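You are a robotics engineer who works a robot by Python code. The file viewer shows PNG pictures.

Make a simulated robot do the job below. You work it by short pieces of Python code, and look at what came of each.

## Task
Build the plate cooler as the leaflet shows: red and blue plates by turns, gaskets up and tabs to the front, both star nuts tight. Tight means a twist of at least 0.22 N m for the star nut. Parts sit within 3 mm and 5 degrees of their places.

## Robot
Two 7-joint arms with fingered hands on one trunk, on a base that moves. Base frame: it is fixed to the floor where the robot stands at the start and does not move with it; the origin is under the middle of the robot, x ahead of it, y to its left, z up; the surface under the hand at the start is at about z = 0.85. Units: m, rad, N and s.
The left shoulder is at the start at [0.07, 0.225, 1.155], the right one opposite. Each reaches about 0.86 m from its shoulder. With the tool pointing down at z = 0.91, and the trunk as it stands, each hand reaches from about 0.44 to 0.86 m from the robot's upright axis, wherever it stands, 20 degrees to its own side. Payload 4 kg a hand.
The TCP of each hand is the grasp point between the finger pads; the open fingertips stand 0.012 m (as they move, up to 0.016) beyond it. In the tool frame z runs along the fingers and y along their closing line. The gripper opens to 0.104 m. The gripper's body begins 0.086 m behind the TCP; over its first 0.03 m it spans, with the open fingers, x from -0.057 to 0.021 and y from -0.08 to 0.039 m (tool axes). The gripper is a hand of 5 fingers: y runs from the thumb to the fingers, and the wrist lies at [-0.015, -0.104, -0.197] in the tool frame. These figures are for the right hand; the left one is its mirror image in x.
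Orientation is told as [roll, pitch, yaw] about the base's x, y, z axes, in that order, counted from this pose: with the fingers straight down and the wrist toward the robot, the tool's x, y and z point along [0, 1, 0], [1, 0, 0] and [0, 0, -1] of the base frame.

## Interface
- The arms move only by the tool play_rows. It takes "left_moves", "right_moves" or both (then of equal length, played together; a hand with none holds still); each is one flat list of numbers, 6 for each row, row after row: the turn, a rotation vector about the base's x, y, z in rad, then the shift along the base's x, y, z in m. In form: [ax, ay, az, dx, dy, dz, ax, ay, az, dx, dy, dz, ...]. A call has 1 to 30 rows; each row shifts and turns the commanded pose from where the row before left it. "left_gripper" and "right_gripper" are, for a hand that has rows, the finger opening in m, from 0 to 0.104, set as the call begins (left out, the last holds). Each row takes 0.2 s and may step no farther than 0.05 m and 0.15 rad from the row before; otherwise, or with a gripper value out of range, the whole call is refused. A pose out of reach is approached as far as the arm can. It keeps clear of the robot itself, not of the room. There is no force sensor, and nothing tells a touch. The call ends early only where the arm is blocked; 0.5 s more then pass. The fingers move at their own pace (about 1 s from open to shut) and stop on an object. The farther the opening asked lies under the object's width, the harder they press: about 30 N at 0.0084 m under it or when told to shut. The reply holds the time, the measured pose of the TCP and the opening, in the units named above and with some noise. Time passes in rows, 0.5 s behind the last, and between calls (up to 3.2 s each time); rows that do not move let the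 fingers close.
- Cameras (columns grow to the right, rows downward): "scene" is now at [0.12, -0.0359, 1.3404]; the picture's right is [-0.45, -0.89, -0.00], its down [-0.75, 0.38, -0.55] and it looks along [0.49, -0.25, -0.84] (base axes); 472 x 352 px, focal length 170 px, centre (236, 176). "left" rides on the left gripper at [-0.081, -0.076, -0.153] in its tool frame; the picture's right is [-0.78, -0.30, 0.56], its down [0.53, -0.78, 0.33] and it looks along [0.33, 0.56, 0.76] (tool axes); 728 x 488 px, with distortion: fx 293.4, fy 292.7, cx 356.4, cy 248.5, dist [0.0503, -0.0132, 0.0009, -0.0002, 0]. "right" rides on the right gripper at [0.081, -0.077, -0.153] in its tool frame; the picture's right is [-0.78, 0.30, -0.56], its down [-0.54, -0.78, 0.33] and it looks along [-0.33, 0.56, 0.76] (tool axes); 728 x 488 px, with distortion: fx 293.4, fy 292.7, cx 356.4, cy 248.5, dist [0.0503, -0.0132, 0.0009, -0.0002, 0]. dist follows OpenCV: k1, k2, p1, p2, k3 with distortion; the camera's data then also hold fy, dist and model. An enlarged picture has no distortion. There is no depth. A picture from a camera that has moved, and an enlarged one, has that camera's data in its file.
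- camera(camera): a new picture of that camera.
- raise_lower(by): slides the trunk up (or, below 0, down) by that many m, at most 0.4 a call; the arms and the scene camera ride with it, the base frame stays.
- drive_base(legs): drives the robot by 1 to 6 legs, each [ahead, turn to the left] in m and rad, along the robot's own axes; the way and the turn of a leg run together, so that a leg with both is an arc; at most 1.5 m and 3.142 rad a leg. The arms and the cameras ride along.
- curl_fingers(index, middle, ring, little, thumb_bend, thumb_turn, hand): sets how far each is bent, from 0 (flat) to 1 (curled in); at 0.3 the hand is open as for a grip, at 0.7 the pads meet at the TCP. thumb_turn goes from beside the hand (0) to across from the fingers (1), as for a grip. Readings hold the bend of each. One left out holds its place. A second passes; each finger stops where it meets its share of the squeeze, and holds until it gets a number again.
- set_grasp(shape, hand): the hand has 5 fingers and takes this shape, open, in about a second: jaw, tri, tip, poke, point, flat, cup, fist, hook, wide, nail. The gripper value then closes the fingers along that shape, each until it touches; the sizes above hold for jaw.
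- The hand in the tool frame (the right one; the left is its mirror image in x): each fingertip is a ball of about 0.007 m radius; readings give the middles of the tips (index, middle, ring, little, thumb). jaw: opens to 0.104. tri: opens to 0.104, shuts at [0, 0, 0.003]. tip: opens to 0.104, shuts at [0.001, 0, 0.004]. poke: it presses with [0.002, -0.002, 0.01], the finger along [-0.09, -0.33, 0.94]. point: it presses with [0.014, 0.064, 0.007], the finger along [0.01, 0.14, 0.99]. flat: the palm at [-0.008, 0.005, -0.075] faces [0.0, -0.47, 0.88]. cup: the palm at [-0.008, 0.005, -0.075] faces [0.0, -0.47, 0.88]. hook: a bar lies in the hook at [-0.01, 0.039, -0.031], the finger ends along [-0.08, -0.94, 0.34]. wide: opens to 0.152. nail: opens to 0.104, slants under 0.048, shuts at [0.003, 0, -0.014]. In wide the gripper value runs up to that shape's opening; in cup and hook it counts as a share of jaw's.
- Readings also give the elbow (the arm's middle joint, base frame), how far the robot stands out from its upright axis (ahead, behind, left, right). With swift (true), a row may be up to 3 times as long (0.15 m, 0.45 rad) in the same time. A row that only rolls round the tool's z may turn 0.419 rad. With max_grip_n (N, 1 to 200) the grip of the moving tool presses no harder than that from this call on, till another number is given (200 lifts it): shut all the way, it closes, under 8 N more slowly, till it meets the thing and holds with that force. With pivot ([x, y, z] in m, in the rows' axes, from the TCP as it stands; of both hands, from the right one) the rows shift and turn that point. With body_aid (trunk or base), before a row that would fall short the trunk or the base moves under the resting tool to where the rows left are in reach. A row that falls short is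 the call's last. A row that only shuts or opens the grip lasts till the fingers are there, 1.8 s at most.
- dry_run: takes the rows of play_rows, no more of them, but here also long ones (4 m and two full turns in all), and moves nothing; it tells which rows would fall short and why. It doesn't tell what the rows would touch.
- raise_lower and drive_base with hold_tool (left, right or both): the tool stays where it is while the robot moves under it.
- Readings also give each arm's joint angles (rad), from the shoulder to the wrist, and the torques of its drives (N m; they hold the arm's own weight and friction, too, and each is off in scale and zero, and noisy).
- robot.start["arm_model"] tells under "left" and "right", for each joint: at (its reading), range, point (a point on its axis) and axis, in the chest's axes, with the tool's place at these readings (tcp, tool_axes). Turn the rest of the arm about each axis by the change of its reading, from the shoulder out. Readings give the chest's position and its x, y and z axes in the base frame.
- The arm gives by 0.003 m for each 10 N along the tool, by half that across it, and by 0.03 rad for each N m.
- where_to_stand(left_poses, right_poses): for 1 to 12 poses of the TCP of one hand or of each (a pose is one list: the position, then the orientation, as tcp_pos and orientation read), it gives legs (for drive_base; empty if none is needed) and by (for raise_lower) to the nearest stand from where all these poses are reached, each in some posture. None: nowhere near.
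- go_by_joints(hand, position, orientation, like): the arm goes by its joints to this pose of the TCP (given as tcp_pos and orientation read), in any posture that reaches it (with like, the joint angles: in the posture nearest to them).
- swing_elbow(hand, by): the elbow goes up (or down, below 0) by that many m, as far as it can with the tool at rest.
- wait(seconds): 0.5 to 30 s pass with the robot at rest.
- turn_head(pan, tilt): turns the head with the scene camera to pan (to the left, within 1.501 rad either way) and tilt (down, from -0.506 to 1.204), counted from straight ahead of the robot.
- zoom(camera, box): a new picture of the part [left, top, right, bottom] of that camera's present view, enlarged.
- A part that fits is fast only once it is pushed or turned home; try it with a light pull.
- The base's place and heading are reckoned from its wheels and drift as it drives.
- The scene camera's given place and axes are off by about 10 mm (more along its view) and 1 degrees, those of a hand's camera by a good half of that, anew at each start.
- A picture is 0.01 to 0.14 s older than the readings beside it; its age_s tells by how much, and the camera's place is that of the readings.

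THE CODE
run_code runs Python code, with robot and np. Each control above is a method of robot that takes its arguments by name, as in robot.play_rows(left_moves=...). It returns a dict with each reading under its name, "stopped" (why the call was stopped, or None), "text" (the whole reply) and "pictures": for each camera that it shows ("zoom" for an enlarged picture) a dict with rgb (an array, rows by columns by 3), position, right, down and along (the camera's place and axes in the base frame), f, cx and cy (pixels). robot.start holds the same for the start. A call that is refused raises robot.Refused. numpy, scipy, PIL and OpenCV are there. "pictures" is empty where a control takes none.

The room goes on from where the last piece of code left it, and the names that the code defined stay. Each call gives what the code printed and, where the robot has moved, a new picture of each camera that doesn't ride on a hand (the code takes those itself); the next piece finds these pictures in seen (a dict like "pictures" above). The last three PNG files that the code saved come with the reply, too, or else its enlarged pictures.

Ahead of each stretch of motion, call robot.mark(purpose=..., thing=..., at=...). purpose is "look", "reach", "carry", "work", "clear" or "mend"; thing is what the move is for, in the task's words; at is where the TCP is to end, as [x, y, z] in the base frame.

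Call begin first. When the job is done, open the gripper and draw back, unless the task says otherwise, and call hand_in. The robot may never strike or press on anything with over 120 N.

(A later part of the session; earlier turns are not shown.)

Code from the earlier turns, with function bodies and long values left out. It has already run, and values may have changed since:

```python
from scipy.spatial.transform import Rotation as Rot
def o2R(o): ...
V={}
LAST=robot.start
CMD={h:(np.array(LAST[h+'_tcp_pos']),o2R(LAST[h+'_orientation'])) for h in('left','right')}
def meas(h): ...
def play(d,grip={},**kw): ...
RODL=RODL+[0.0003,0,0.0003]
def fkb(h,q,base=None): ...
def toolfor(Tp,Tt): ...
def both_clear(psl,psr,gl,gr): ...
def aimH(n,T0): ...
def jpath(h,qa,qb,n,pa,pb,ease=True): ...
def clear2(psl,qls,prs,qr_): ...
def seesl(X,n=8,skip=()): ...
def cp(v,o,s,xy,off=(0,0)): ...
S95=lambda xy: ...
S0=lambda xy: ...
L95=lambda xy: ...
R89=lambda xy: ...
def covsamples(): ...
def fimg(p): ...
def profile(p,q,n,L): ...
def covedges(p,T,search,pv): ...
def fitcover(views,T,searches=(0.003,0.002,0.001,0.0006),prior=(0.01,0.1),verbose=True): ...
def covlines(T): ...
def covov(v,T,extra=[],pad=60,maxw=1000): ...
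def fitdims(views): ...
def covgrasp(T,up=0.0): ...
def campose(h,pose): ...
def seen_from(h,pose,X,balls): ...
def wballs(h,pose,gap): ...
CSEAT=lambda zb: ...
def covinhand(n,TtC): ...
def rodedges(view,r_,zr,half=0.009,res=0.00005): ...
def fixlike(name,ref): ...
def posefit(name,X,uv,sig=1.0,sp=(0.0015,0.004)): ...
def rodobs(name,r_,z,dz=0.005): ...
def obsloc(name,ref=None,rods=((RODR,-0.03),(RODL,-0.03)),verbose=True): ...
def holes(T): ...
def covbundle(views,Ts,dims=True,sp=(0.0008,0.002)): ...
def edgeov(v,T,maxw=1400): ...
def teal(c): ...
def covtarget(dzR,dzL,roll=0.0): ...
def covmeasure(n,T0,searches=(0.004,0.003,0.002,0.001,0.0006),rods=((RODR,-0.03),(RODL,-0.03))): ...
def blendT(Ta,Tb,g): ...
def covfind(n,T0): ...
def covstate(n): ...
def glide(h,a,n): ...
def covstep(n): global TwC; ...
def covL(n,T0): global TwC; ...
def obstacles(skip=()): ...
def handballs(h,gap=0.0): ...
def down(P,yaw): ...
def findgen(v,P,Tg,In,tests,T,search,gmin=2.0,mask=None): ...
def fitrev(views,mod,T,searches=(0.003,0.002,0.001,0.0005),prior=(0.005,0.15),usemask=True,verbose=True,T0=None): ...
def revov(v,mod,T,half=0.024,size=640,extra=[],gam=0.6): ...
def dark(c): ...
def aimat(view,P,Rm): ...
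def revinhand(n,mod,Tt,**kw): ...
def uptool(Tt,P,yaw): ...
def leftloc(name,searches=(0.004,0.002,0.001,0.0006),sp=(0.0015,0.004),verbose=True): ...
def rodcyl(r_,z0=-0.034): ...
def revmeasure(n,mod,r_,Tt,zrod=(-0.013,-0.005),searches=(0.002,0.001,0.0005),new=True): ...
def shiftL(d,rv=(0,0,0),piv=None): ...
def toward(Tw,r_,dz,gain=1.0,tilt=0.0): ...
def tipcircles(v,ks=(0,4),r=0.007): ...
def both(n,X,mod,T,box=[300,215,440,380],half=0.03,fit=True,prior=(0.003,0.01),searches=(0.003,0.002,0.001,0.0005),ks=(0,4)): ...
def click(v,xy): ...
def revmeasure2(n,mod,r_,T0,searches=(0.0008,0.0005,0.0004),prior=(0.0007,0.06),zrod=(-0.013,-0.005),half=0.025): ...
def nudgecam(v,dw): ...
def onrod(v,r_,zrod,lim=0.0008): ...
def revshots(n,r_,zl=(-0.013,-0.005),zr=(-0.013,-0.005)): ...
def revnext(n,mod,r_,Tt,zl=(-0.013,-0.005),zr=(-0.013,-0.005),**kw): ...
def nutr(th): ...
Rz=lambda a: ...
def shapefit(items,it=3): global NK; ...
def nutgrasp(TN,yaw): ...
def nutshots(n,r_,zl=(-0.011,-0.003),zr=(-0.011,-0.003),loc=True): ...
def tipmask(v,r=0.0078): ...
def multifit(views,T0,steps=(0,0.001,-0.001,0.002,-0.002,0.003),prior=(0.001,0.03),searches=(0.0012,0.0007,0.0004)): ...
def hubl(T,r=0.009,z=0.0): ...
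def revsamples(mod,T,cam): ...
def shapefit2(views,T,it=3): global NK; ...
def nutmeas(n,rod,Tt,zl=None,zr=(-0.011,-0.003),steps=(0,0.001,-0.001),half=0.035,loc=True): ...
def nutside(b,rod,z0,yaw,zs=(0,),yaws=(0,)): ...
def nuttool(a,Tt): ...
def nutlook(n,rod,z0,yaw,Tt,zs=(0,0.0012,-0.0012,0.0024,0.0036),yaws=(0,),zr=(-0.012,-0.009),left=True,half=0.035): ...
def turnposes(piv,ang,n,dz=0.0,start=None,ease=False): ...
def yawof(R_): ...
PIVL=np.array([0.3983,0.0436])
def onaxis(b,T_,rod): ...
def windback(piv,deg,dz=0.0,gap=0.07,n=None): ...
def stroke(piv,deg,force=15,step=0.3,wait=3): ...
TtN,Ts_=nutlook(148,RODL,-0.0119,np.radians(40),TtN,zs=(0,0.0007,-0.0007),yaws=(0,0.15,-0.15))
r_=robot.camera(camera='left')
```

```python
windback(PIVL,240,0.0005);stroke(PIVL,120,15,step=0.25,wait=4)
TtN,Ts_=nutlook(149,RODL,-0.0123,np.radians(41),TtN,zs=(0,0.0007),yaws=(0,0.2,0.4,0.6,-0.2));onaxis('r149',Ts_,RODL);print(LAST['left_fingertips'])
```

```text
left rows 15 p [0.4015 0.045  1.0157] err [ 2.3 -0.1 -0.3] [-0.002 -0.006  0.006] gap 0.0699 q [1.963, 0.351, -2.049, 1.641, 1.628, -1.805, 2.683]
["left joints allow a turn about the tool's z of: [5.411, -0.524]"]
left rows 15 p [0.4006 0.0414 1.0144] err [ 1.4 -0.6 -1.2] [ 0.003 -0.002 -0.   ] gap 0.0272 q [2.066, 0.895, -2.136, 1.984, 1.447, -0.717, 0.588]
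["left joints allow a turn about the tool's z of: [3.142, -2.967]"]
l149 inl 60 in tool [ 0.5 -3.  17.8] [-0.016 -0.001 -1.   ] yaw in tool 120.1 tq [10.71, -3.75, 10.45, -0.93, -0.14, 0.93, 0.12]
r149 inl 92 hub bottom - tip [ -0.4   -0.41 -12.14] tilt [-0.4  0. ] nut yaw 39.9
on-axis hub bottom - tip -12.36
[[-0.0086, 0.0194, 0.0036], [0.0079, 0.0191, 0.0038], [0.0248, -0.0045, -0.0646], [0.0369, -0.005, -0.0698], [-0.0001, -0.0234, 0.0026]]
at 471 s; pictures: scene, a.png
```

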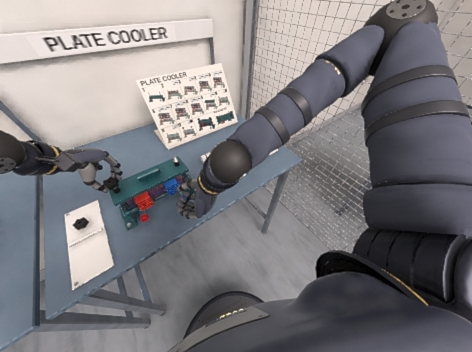

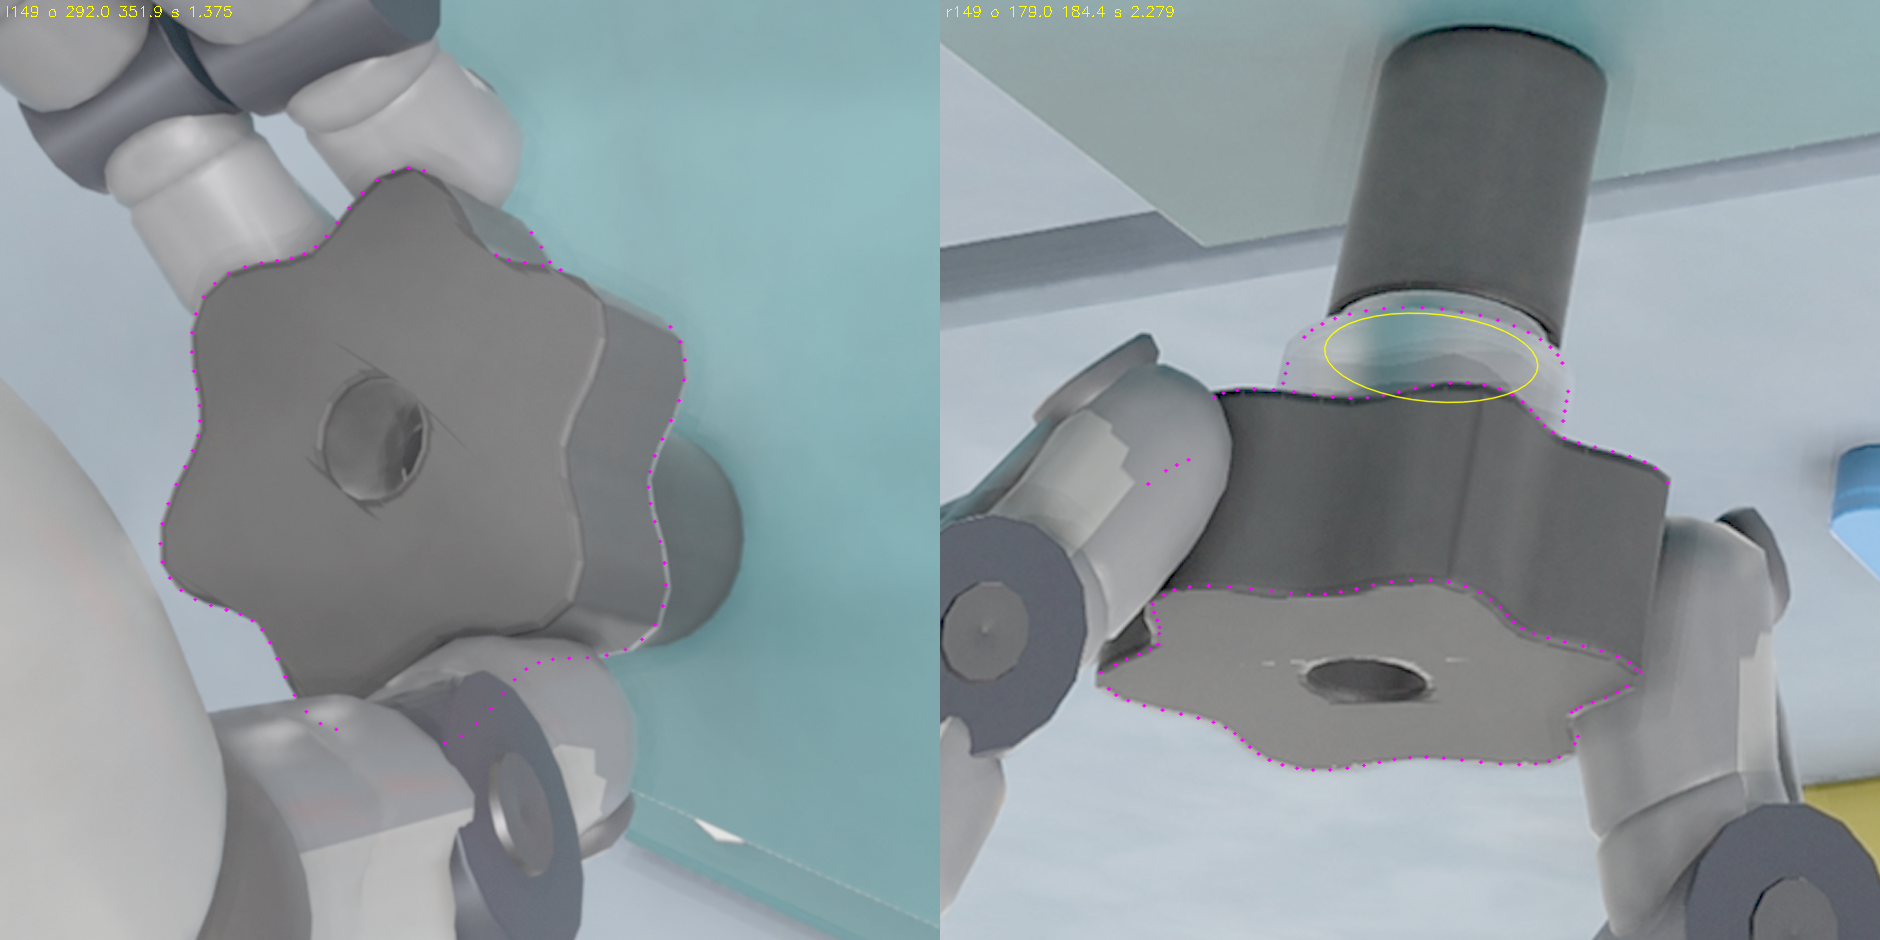

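```python
def turnmore(piv,deg,step=0.2,**kw):
    n=max(2,int(np.ceil(np.radians(deg)/step))+1);r=play({'left':turnposes(piv,-np.radians(deg),n,-0.00125*deg/360,ease=True)},**kw);print('hand yaw cmd %.1f meas %.1f'%(yawof(CMD['left'][1]),yawof(meas('left')[1])),r['left_fingertips']);return r
turnmore(PIVL,60)
TtN,Ts_=nutlook(150,RODL,-0.0125,np.radians(40),TtN,zs=(0,0.0007),yaws=(0,0.2,0.4,0.6,-0.2));onaxis('r150',Ts_,RODL)
```

```text
left rows 7 p [0.397  0.0424 1.0148] err [-0.4  0.3 -0.6] [-0.004  0.     0.003] gap 0.0272 q [1.759, 0.82, -1.799, 1.55, 2.274, -1.131, -1.063]
["left joints allow a turn about the tool's z of: [2.094, -4.014]"]
hand yaw cmd -108.3 meas -108.1 [[-0.0086, 0.0194, 0.0036], [0.0079, 0.0191, 0.0038], [0.0248, -0.0045, -0.0646], [0.0369, -0.005, -0.0698], [-0.0001, -0.0234, 0.0026]]
l150 inl 61 in tool [ 0.2 -3.5 17.3] [-0.02  -0.003 -1.   ] yaw in tool 119.9 tq [13.05, -2.43, 9.24, 0.01, 0.66, 0.05, 0.14]
r150 inl 29 hub bottom - tip [ -0.07   0.21 -12.46] tilt [-1. -0.] nut yaw 39.0
on-axis hub bottom - tip -12.42
at 473 s; pictures: scene, a.png
```

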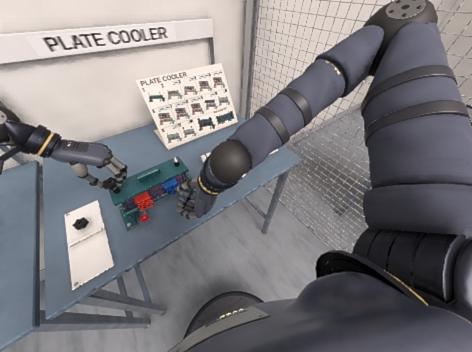

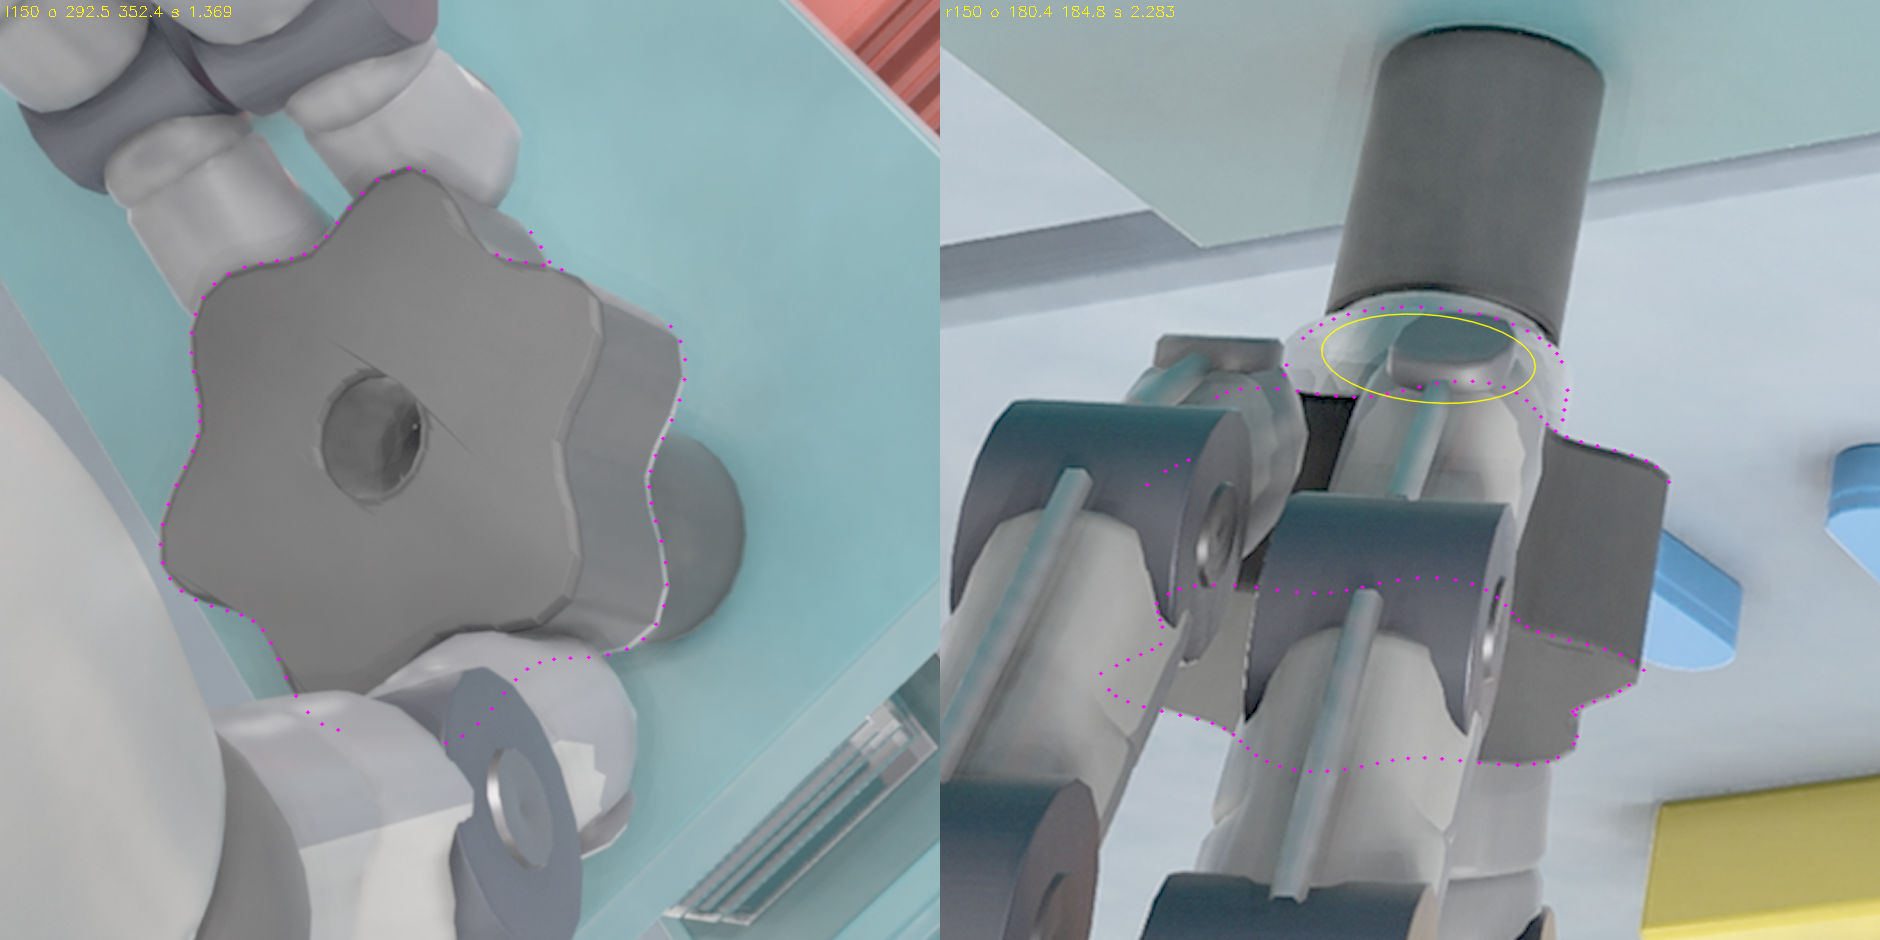

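```python
turnmore(PIVL,60,0.16)
TtN,Ts_=nutlook(151,RODL,-0.0127,np.radians(40),TtN,zs=(0,0.0007),yaws=(0,0.2,0.4,0.6,-0.2));onaxis('r151',Ts_,RODL)
```

```text
left rows 8 p [0.3963 0.0442 1.0151] err [-0.2  0.6 -0.1] [0.002 0.002 0.001] gap 0.0265 q [1.679, 0.489, -1.726, 1.134, 2.285, -1.815, -1.972]
["left joints allow a turn about the tool's z of: [1.047, -5.061]"]
hand yaw cmd -168.3 meas -168.2 [[-0.0086, 0.0194, 0.0036], [0.009, 0.0179, 0.0045], [0.0245, -0.0038, -0.0668], [0.0368, -0.0043, -0.0709], [-0.0001, -0.0234, 0.0026]]
l151 inl 57 in tool [ 0.  -3.1 17.8] [-0.025 -0.004 -1.   ] yaw in tool 119.0 tq [17.06, 0.02, 8.75, -0.89, 0.51, -0.47, 0.02]
r151 inl 53 hub bottom - tip [ -0.82  -1.48 -12.21] tilt [0.7 0.4] nut yaw 44.5
on-axis hub bottom - tip -12.86
at 475 s; pictures: scene, a.png
```

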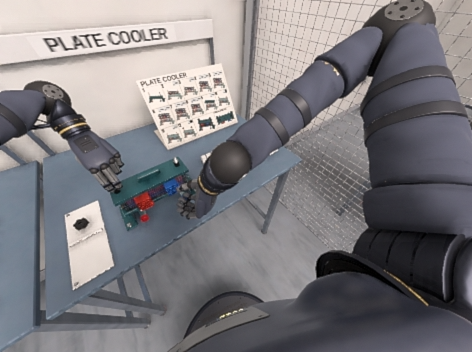

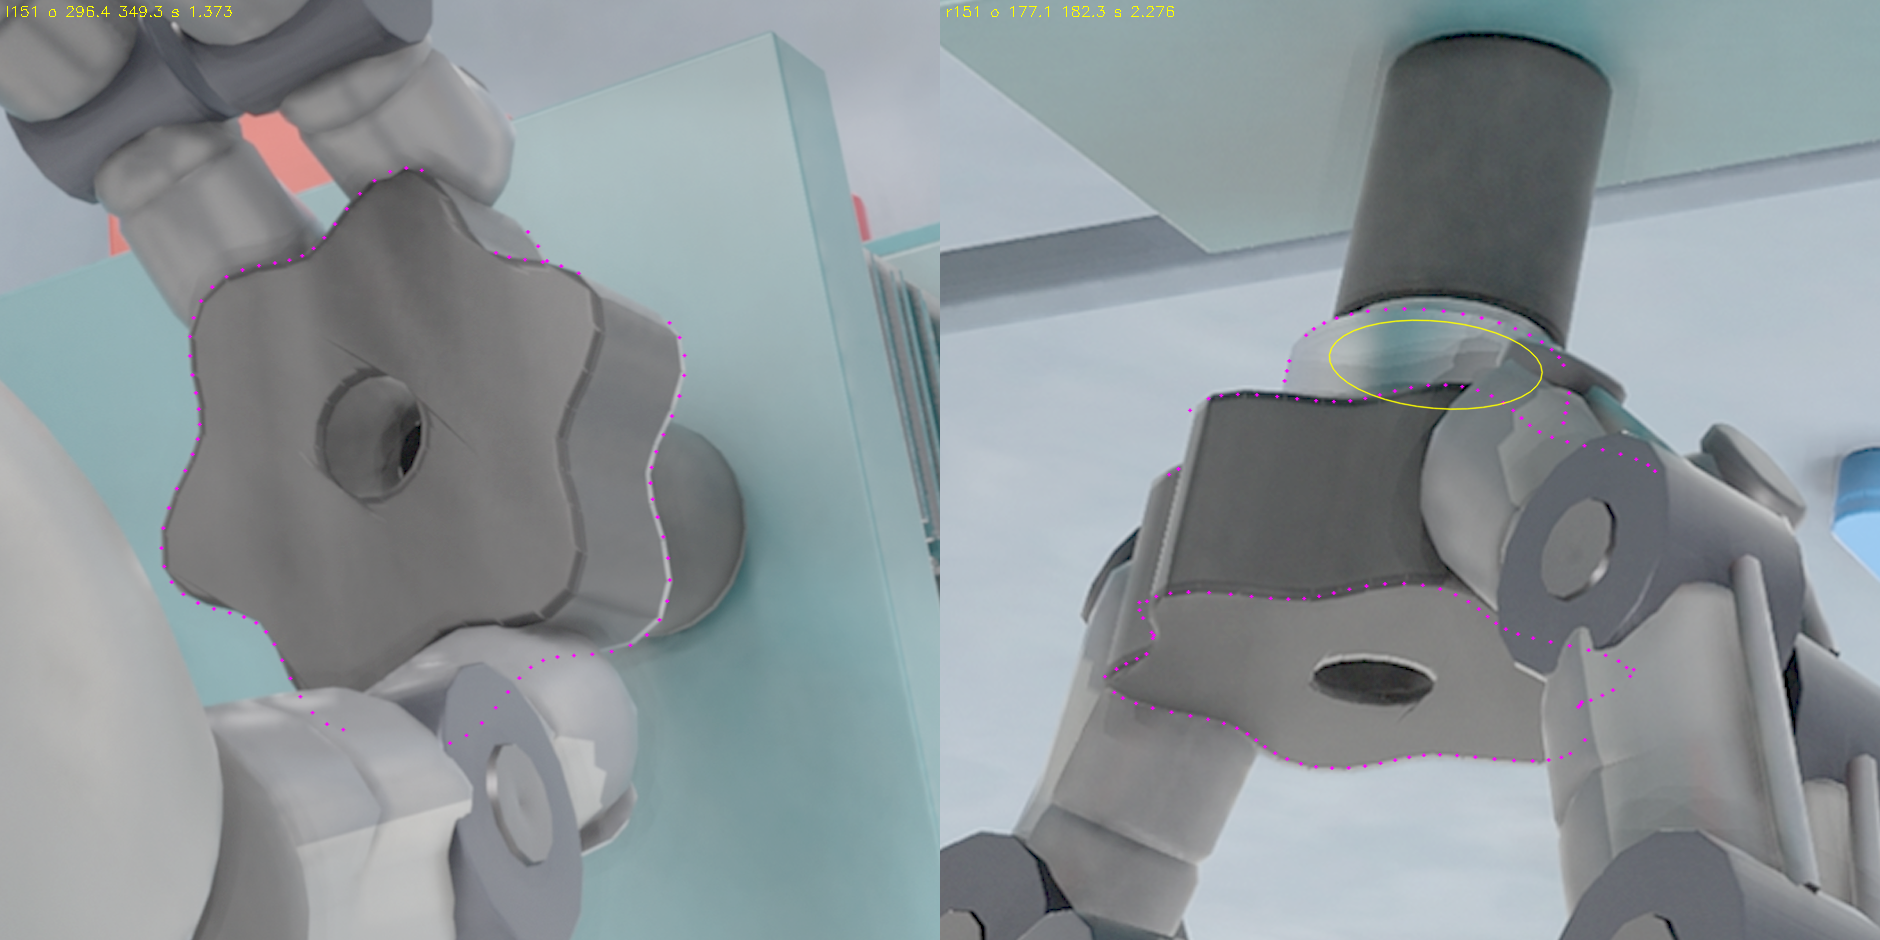

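```python
windback(PIVL,180,0.0005);stroke(PIVL,60,15,step=0.2,wait=4)
TtN,Ts_=nutlook(152,RODL,-0.013,np.radians(42),TtN,zs=(0,0.0007),yaws=(0,0.2,0.4,0.6,-0.2));onaxis('r152',Ts_,RODL);print(yawof(CMD['left'][1]),LAST['left_fingertips'])
```

```text
left rows 12 p [0.3995 0.0429 1.0163] err [-0.6 -0.7  0.6] [-0.001  0.002 -0.002] gap 0.0688 q [1.962, 0.67, -1.972, 2.033, 1.138, -1.447, 1.873]
["left joints allow a turn about the tool's z of: [4.363, -1.571]"]
left rows 12 p [0.3997 0.0434 1.0167] err [0.5 1.4 1.2] [-0.003 -0.004  0.001] gap 0.0274 q [1.963, 0.937, -1.998, 1.988, 1.414, -0.794, 0.572]
["left joints allow a turn about the tool's z of: [3.142, -2.618]"]
l152 inl 56 in tool [ 0.6 -3.  20.1] [-0.018  0.006 -1.   ] yaw in tool 118.0 tq [9.81, -1.8, 8.16, -0.65, -0.17, 0.22, -0.01]
r152 inl 81 hub bottom - tip [ -0.83  -1.32 -12.55] tilt [-0.5  0.6] nut yaw 41.1
on-axis hub bottom - tip -13.15
-48.279144806189066 [[-0.0093, 0.0199, 0.0037], [0.0079, 0.0187, 0.0039], [0.0253, -0.0035, -0.0657], [0.0377, -0.0052, -0.0691], [0.0008, -0.0241, 0.0023]]
at 484 s; pictures: scene, a.png
```

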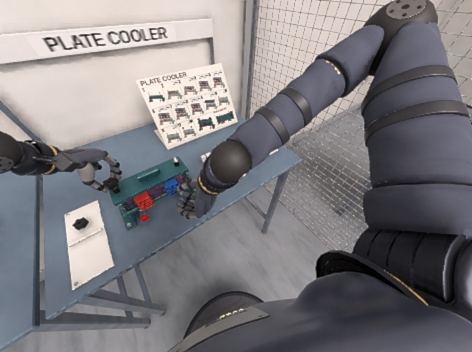

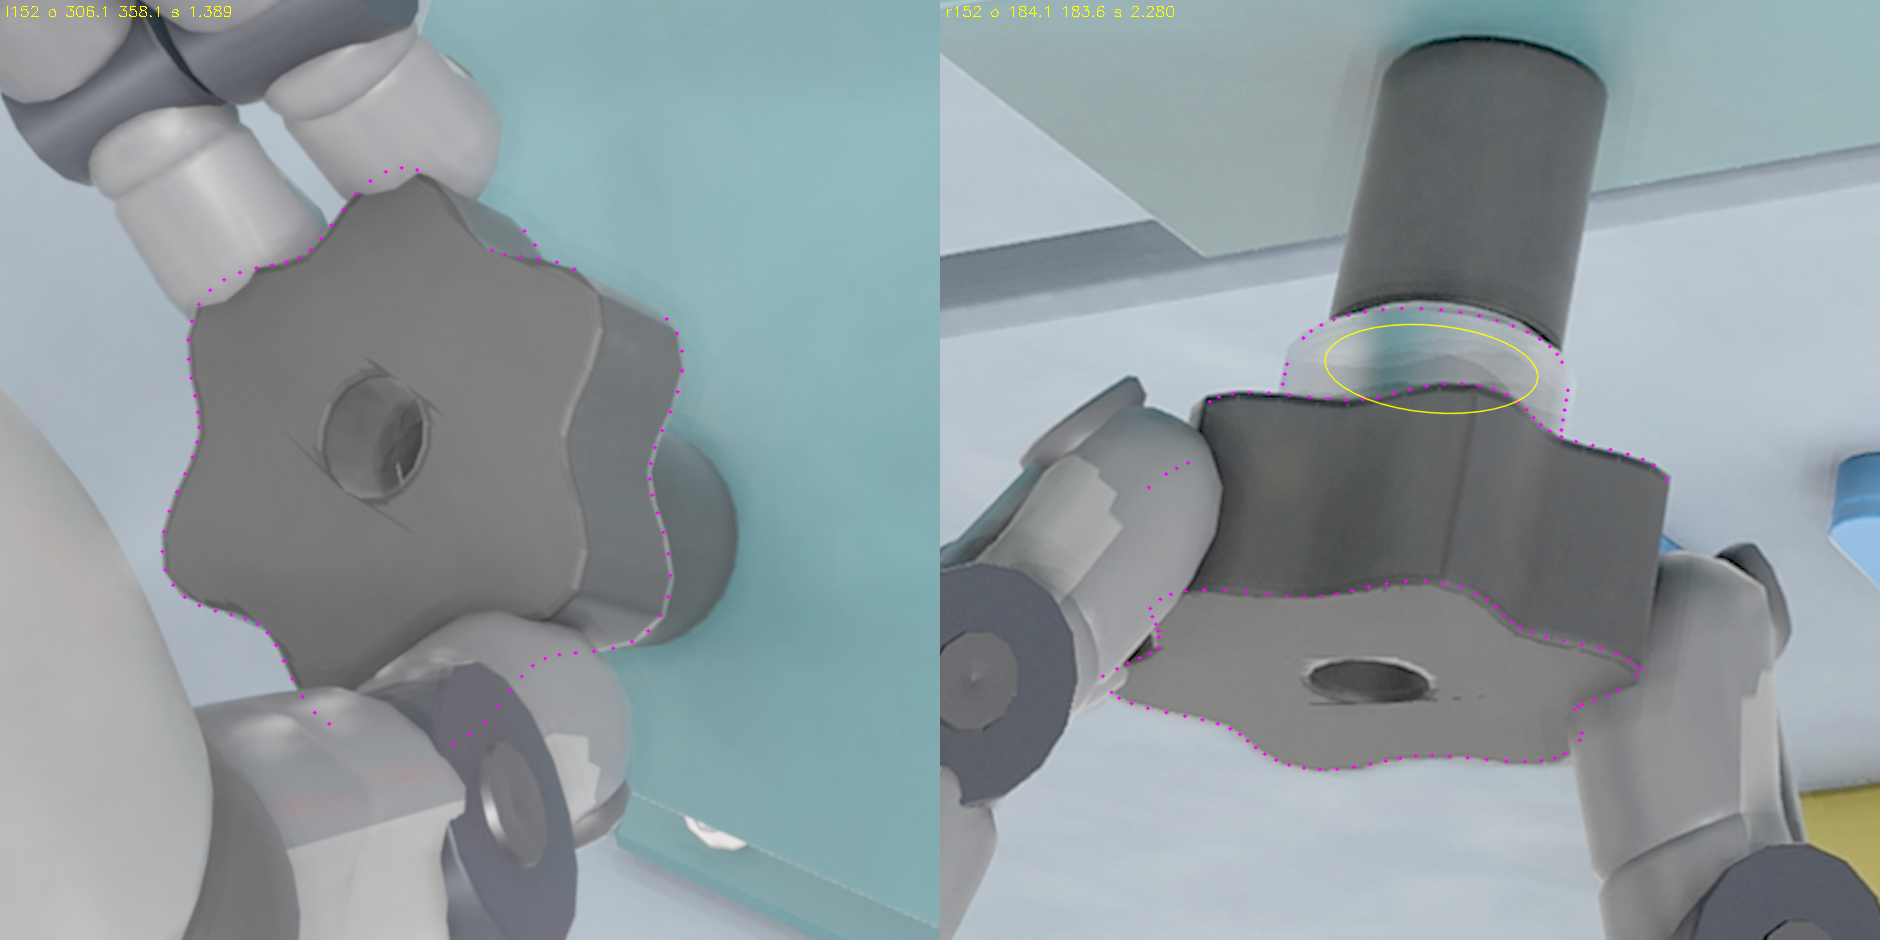

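```python
turnmore(PIVL,45,0.16)
TtN,Ts_=nutlook(153,RODL,-0.0133,np.radians(56),TtN,zs=(0,0.0007),yaws=(0,0.2,0.4,0.6,-0.2));onaxis('r153',Ts_,RODL)
```

```text
left rows 6 p [0.3963 0.0422 1.0162] err [-1.5  0.3  0.9] [-0.001  0.     0.004] gap 0.0274 q [1.744, 0.894, -1.763, 1.674, 2.105, -0.991, -0.731]
["left joints allow a turn about the tool's z of: [2.443, -3.665]"]
hand yaw cmd -93.3 meas -93.0 [[-0.0093, 0.0199, 0.0037], [0.0079, 0.0187, 0.0039], [0.0253, -0.0035, -0.0657], [0.0377, -0.0052, -0.0691], [0.0008, -0.0241, 0.0023]]
l153 inl 60 in tool [ 0.8 -3.  19.9] [-0.025 -0.002 -1.   ] yaw in tool 118.3 tq [12.69, -1.26, 8.89, -0.28, 0.21, 0.45, 0.02]
r153 inl 43 hub bottom - tip [  0.01  -0.51 -13.27] tilt [-1.   0.1] nut yaw 48.9
on-axis hub bottom - tip -13.42
at 486 s; pictures: scene, a.png
```

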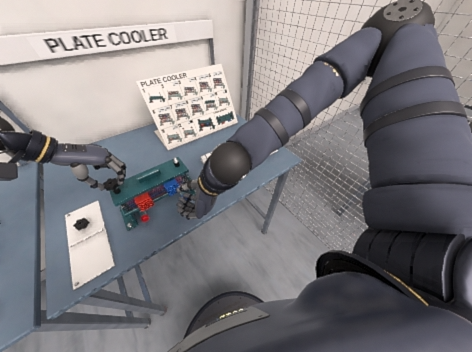

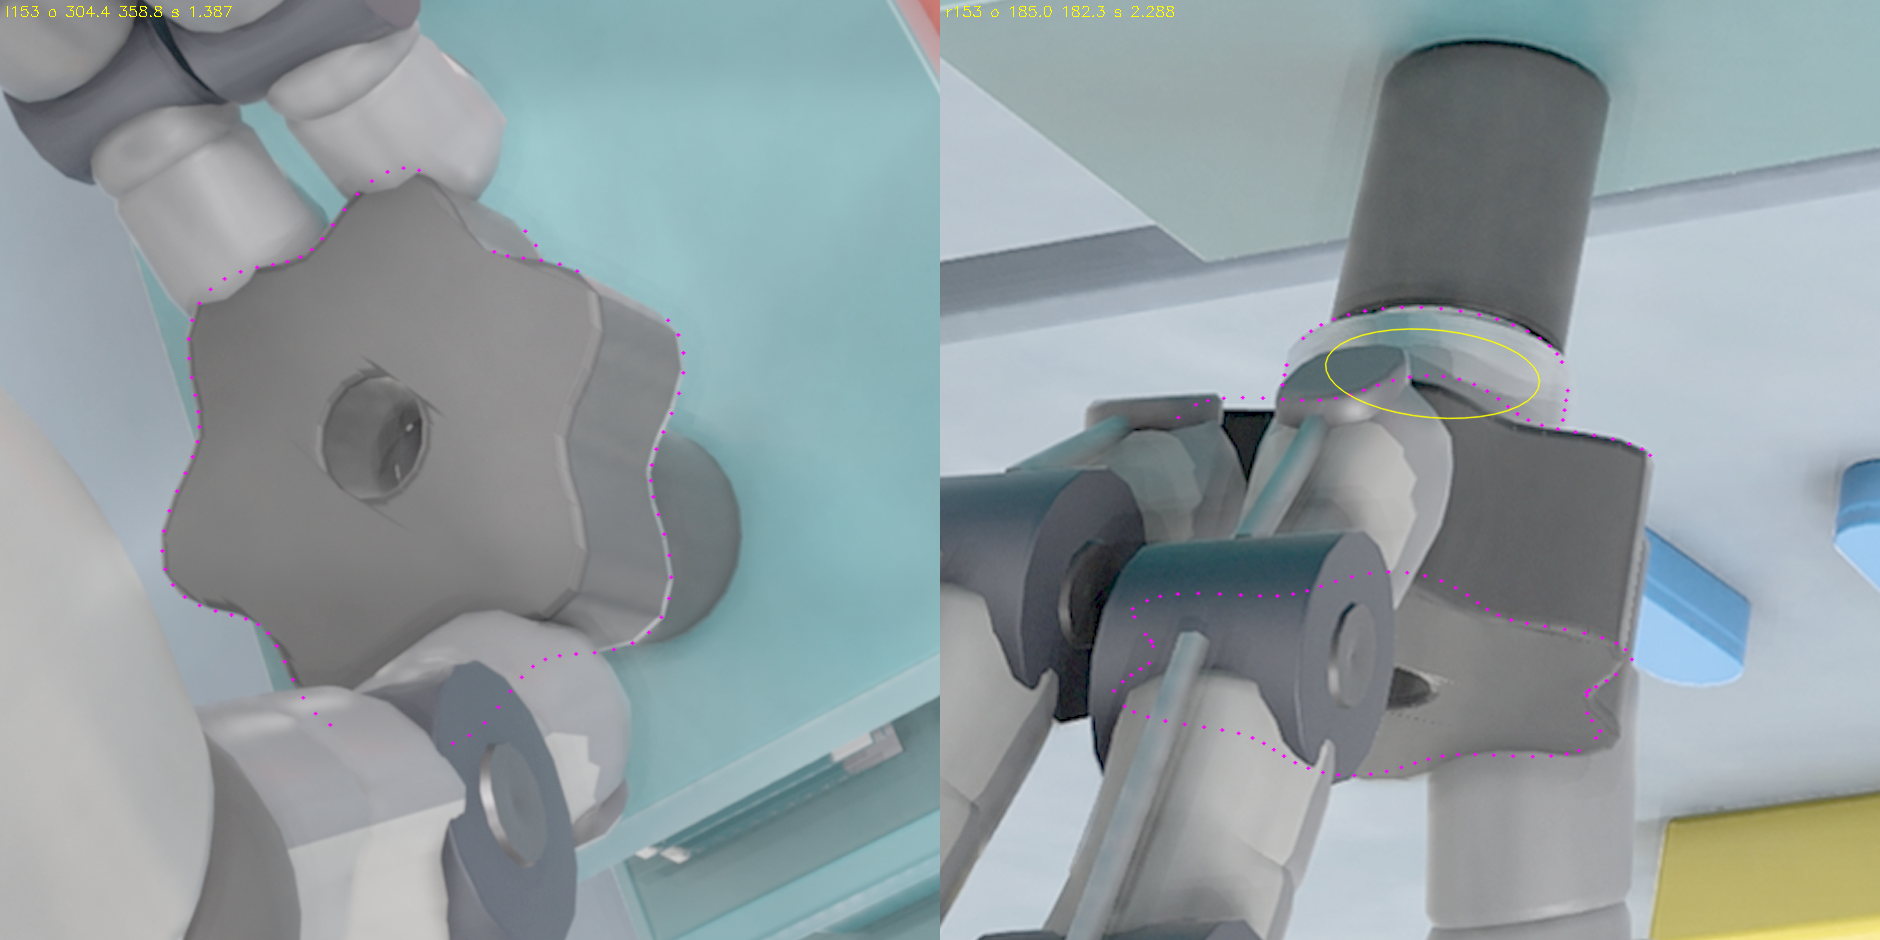

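```python
turnmore(PIVL,40,0.16)
TtN,Ts_=nutlook(154,RODL,-0.0134,np.radians(16),TtN,zs=(0,0.0007),yaws=(0,0.2,0.4,0.6,-0.2));onaxis('r154',Ts_,RODL)
```

```text
left rows 6 p [0.3973 0.042  1.0166] err [ 0.5 -0.6  1.4] [-0.003 -0.002  0.004] gap 0.0274 q [1.665, 0.695, -1.674, 1.351, 2.299, -1.461, -1.447]
["left joints allow a turn about the tool's z of: [1.745, -4.363]"]
hand yaw cmd -133.3 meas -133.0 [[-0.0093, 0.0199, 0.0037], [0.0079, 0.0187, 0.0039], [0.0253, -0.0035, -0.0657], [0.0377, -0.0052, -0.0691], [-0.0009, -0.0238, 0.003]]
l154 inl 59 in tool [ 0.3 -3.2 19.8] [-0.018  0.    -1.   ] yaw in tool 117.2 tq [13.98, -0.68, 9.07, -0.79, 0.35, 0.21, -0.02]
r154 inl 35 hub bottom - tip [ -0.61  -1.48 -12.99] tilt [0.  1.3] nut yaw 18.6
on-axis hub bottom - tip -13.59
at 487 s; pictures: scene, a.png
```

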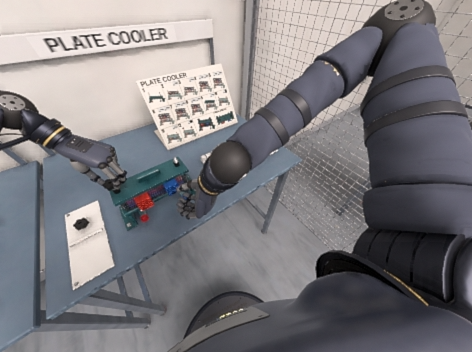

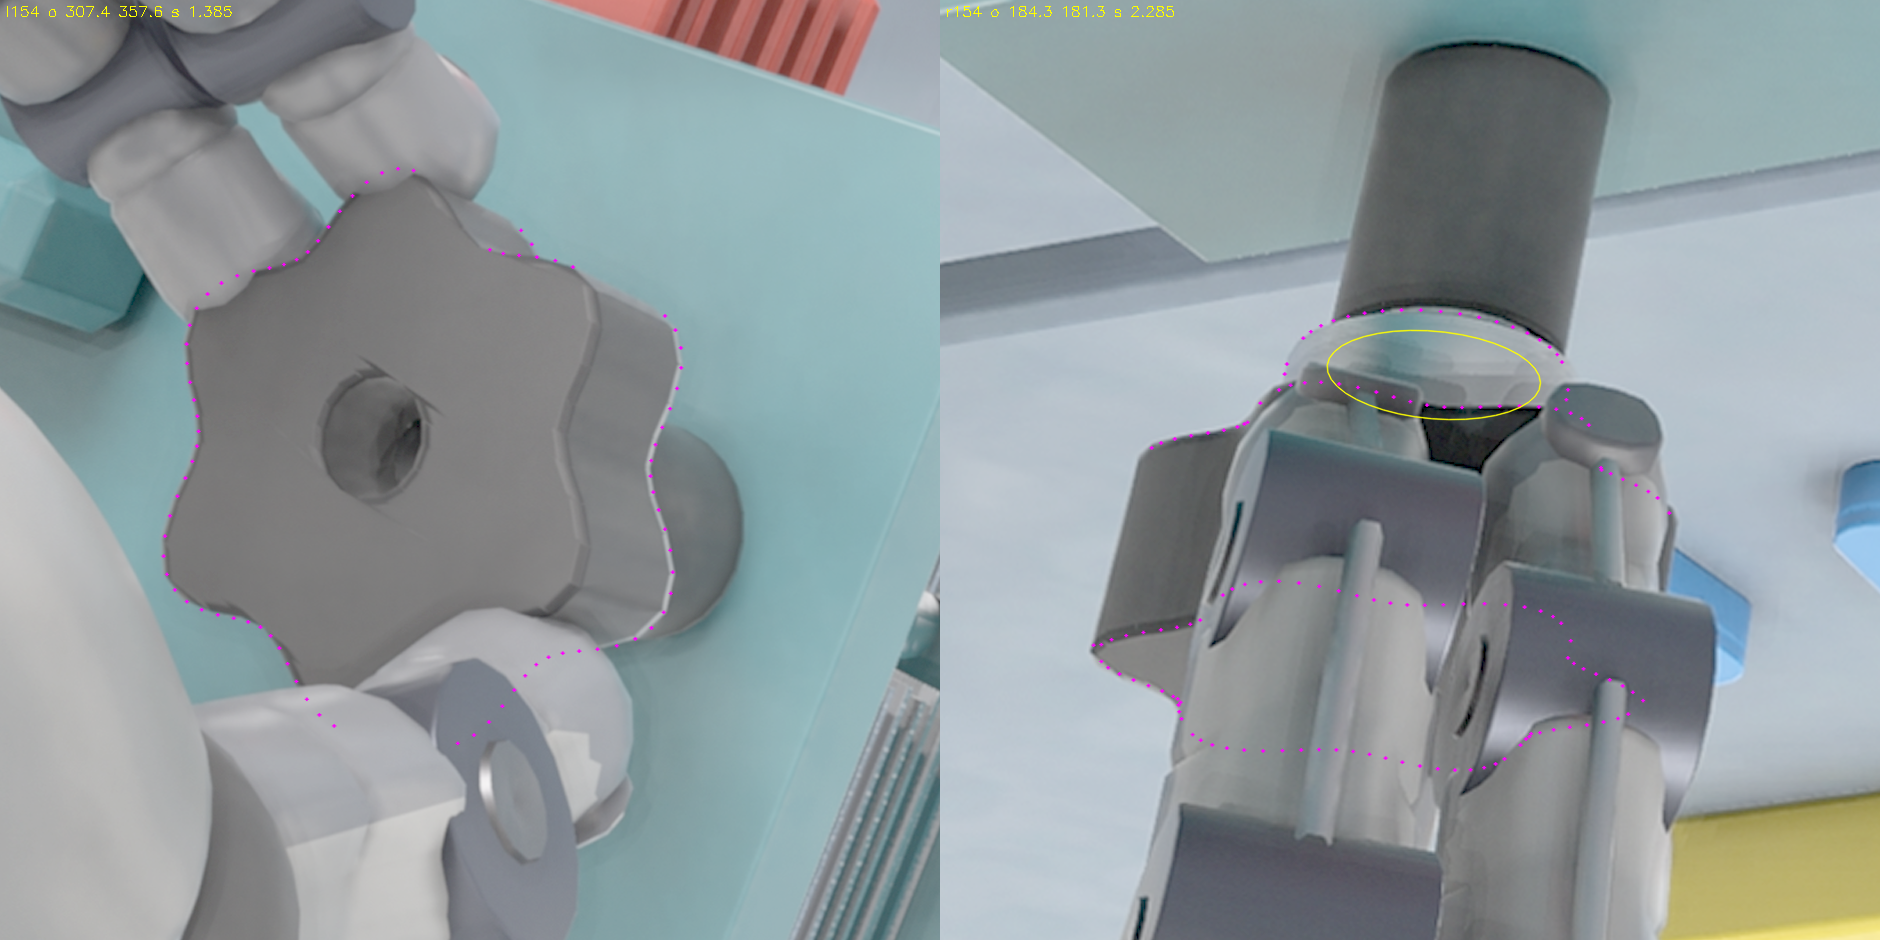

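```python
turnmore(PIVL,35,0.14)
TtN,Ts_=nutlook(155,RODL,-0.0136,np.radians(43),TtN,zs=(0,0.0007),yaws=(0,0.2,0.4,0.6,-0.2));onaxis('r155',Ts_,RODL)
```

```text
left rows 6 p [0.3957 0.0447 1.0172] err [-0.8  1.1  2.1] [-0.003 -0.001  0.003] gap 0.0252 q [1.644, 0.494, -1.655, 1.133, 2.239, -1.841, -1.953]
["left joints allow a turn about the tool's z of: [1.047, -4.712]"]
hand yaw cmd -168.3 meas -168.1 [[-0.0105, 0.0193, 0.0039], [0.009, 0.0201, 0.0036], [0.0253, -0.0035, -0.0657], [0.0377, -0.0052, -0.0691], [-0.0006, -0.0229, 0.0027]]
l155 inl 50 in tool [ 0.5 -2.3 19.9] [-0.019 -0.007 -1.   ] yaw in tool 113.5 tq [15.0, -1.66, 7.77, -0.38, 0.43, 0.28, -0.13]
r155 inl 67 hub bottom - tip [ -1.31  -2.36 -12.69] tilt [-0.1  1.5] nut yaw 45.8
on-axis hub bottom - tip -13.73
at 489 s; pictures: scene, a.png
```

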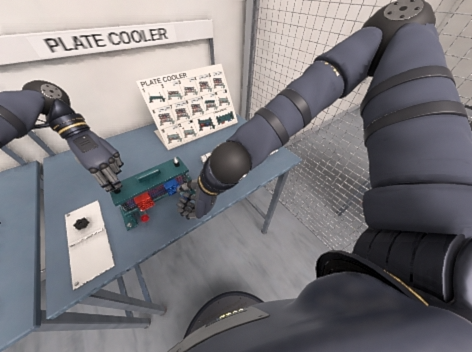

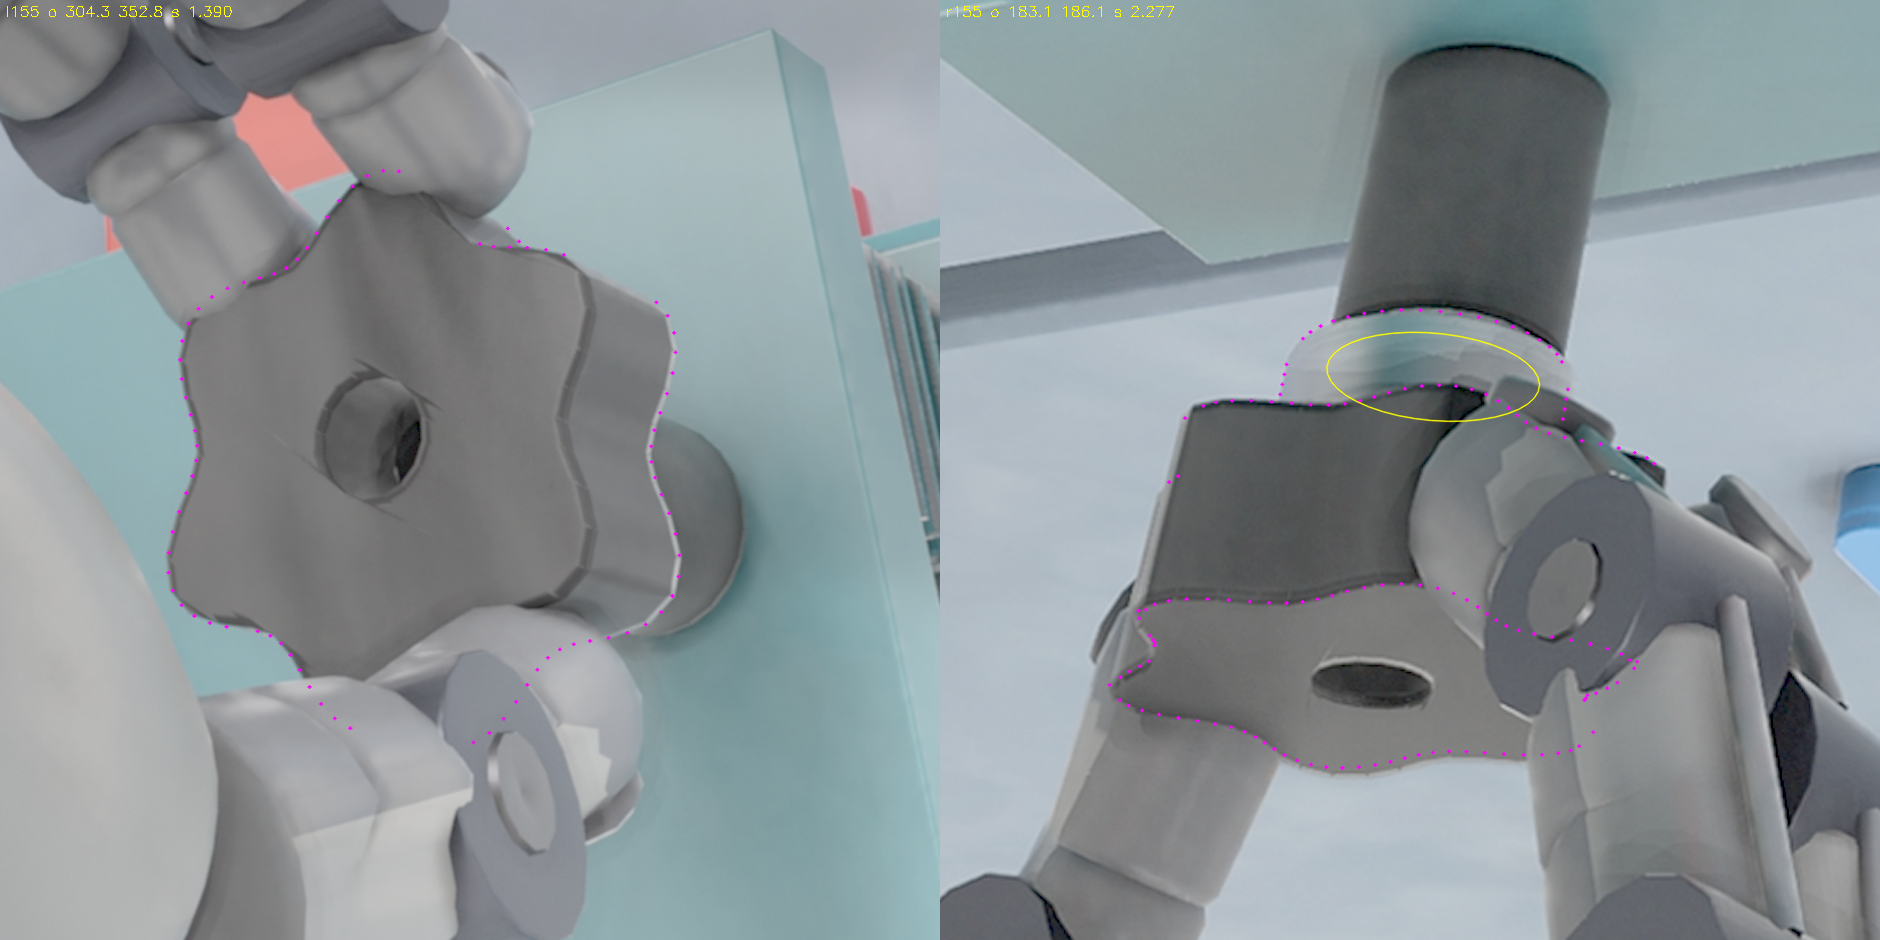

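```python
def jac(h,q,P=None):
    q=np.array(q,float);p,Rm=fkb(h,q);J=np.zeros((6,7));off=np.array([0,-0.002,0.004])
    for i in range(7):
        dq=q.copy();dq[i]+=1e-5;p2,R2=fkb(h,dq);J[:3,i]=((p2+R2@off)-(p+Rm@off))/1e-5;J[3:,i]=Rot.from_matrix(R2@Rm.T).as_rotvec()/1e-5
    return J
SIGT=np.array([0.5,0.45,0.4,0.3,0.1,0.1,0.06])
def wrench(t1,t0,q,k=1.4):
    """wrench the hand exerts on the nut, about the knob's middle"""
    J=jac('left',q);A=np.vstack([J.T/(SIGT*k)[:,None],np.diag([1/10,1/10,1/10,1/0.15,1/0.15,1/3.])]);b=np.r_[(np.array(t1)-np.array(t0))/(SIGT*k),np.zeros(6)]
    w=np.linalg.lstsq(A,b,rcond=None)[0];sd=np.sqrt(np.diag(np.linalg.inv(A.T@A)));print('F',np.round(w[:3],1),'M',np.round(w[3:],2),'twist clockwise %.2f +- %.2f'%(-w[5],sd[5]));return w
st1=dict(LAST)
base168=np.mean([V[k]['st']['left_joint torques'] for k in('l145','l147','l148','l151')],0);wrench(st1['left_joint torques'],base168,st1['left_joint angles'],1.1)
r=play({'left':[CMD['left']]*2},{'left':0.07});print(r['left_joint torques'])
wrench(st1['left_joint torques'],r['left_joint torques'],r['left_joint angles'])
print('hand turned on release by deg',yawof(meas('left')[1])-yawof(o2R(st1['left_orientation'])),'by joints',yawof(fkb('left',r['left_joint angles'])[1])-yawof(fkb('left',st1['left_joint angles'])[1]))
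TtN,Ts_=nutlook(156,RODL,-0.0137,np.radians(46),TtN,zs=(0,0.0007),yaws=(0,0.2,-0.2));onaxis('r156',Ts_,RODL)
```

```text
F [ 1.1 -3.5 -1.1] M [ 0.08 -0.03 -0.1 ] twist clockwise 0.10 +- 0.09
left rows 2 p [0.3967 0.0436 1.0153] err [ 0.2 -0.   0.2] [ 0.    -0.001  0.003] gap 0.0719 q [1.644, 0.494, -1.656, 1.136, 2.236, -1.84, -1.95]
["left joints allow a turn about the tool's z of: [1.047, -4.712]"]
[15.22, -0.08, 7.96, -0.37, 0.48, -0.21, 0.07]
F [ 1.  -2.4 -1.5] M [ 0.06 -0.01 -0.16] twist clockwise 0.16 +- 0.11
hand turned on release by deg 0.0 by joints -0.0014965426672119975
l156 inl 74 in tool [ 0.4 -2.  19.8] [-0.018 -0.001 -1.   ] yaw in tool 113.1 tq [15.22, -0.08, 7.96, -0.37, 0.48, -0.21, 0.07]
r156 inl 98 hub bottom - tip [ -2.48  -3.23 -11.99] tilt [0.5 0.7] nut yaw 47.3
on-axis hub bottom - tip -13.58
at 490 s; pictures: scene, a.png
```

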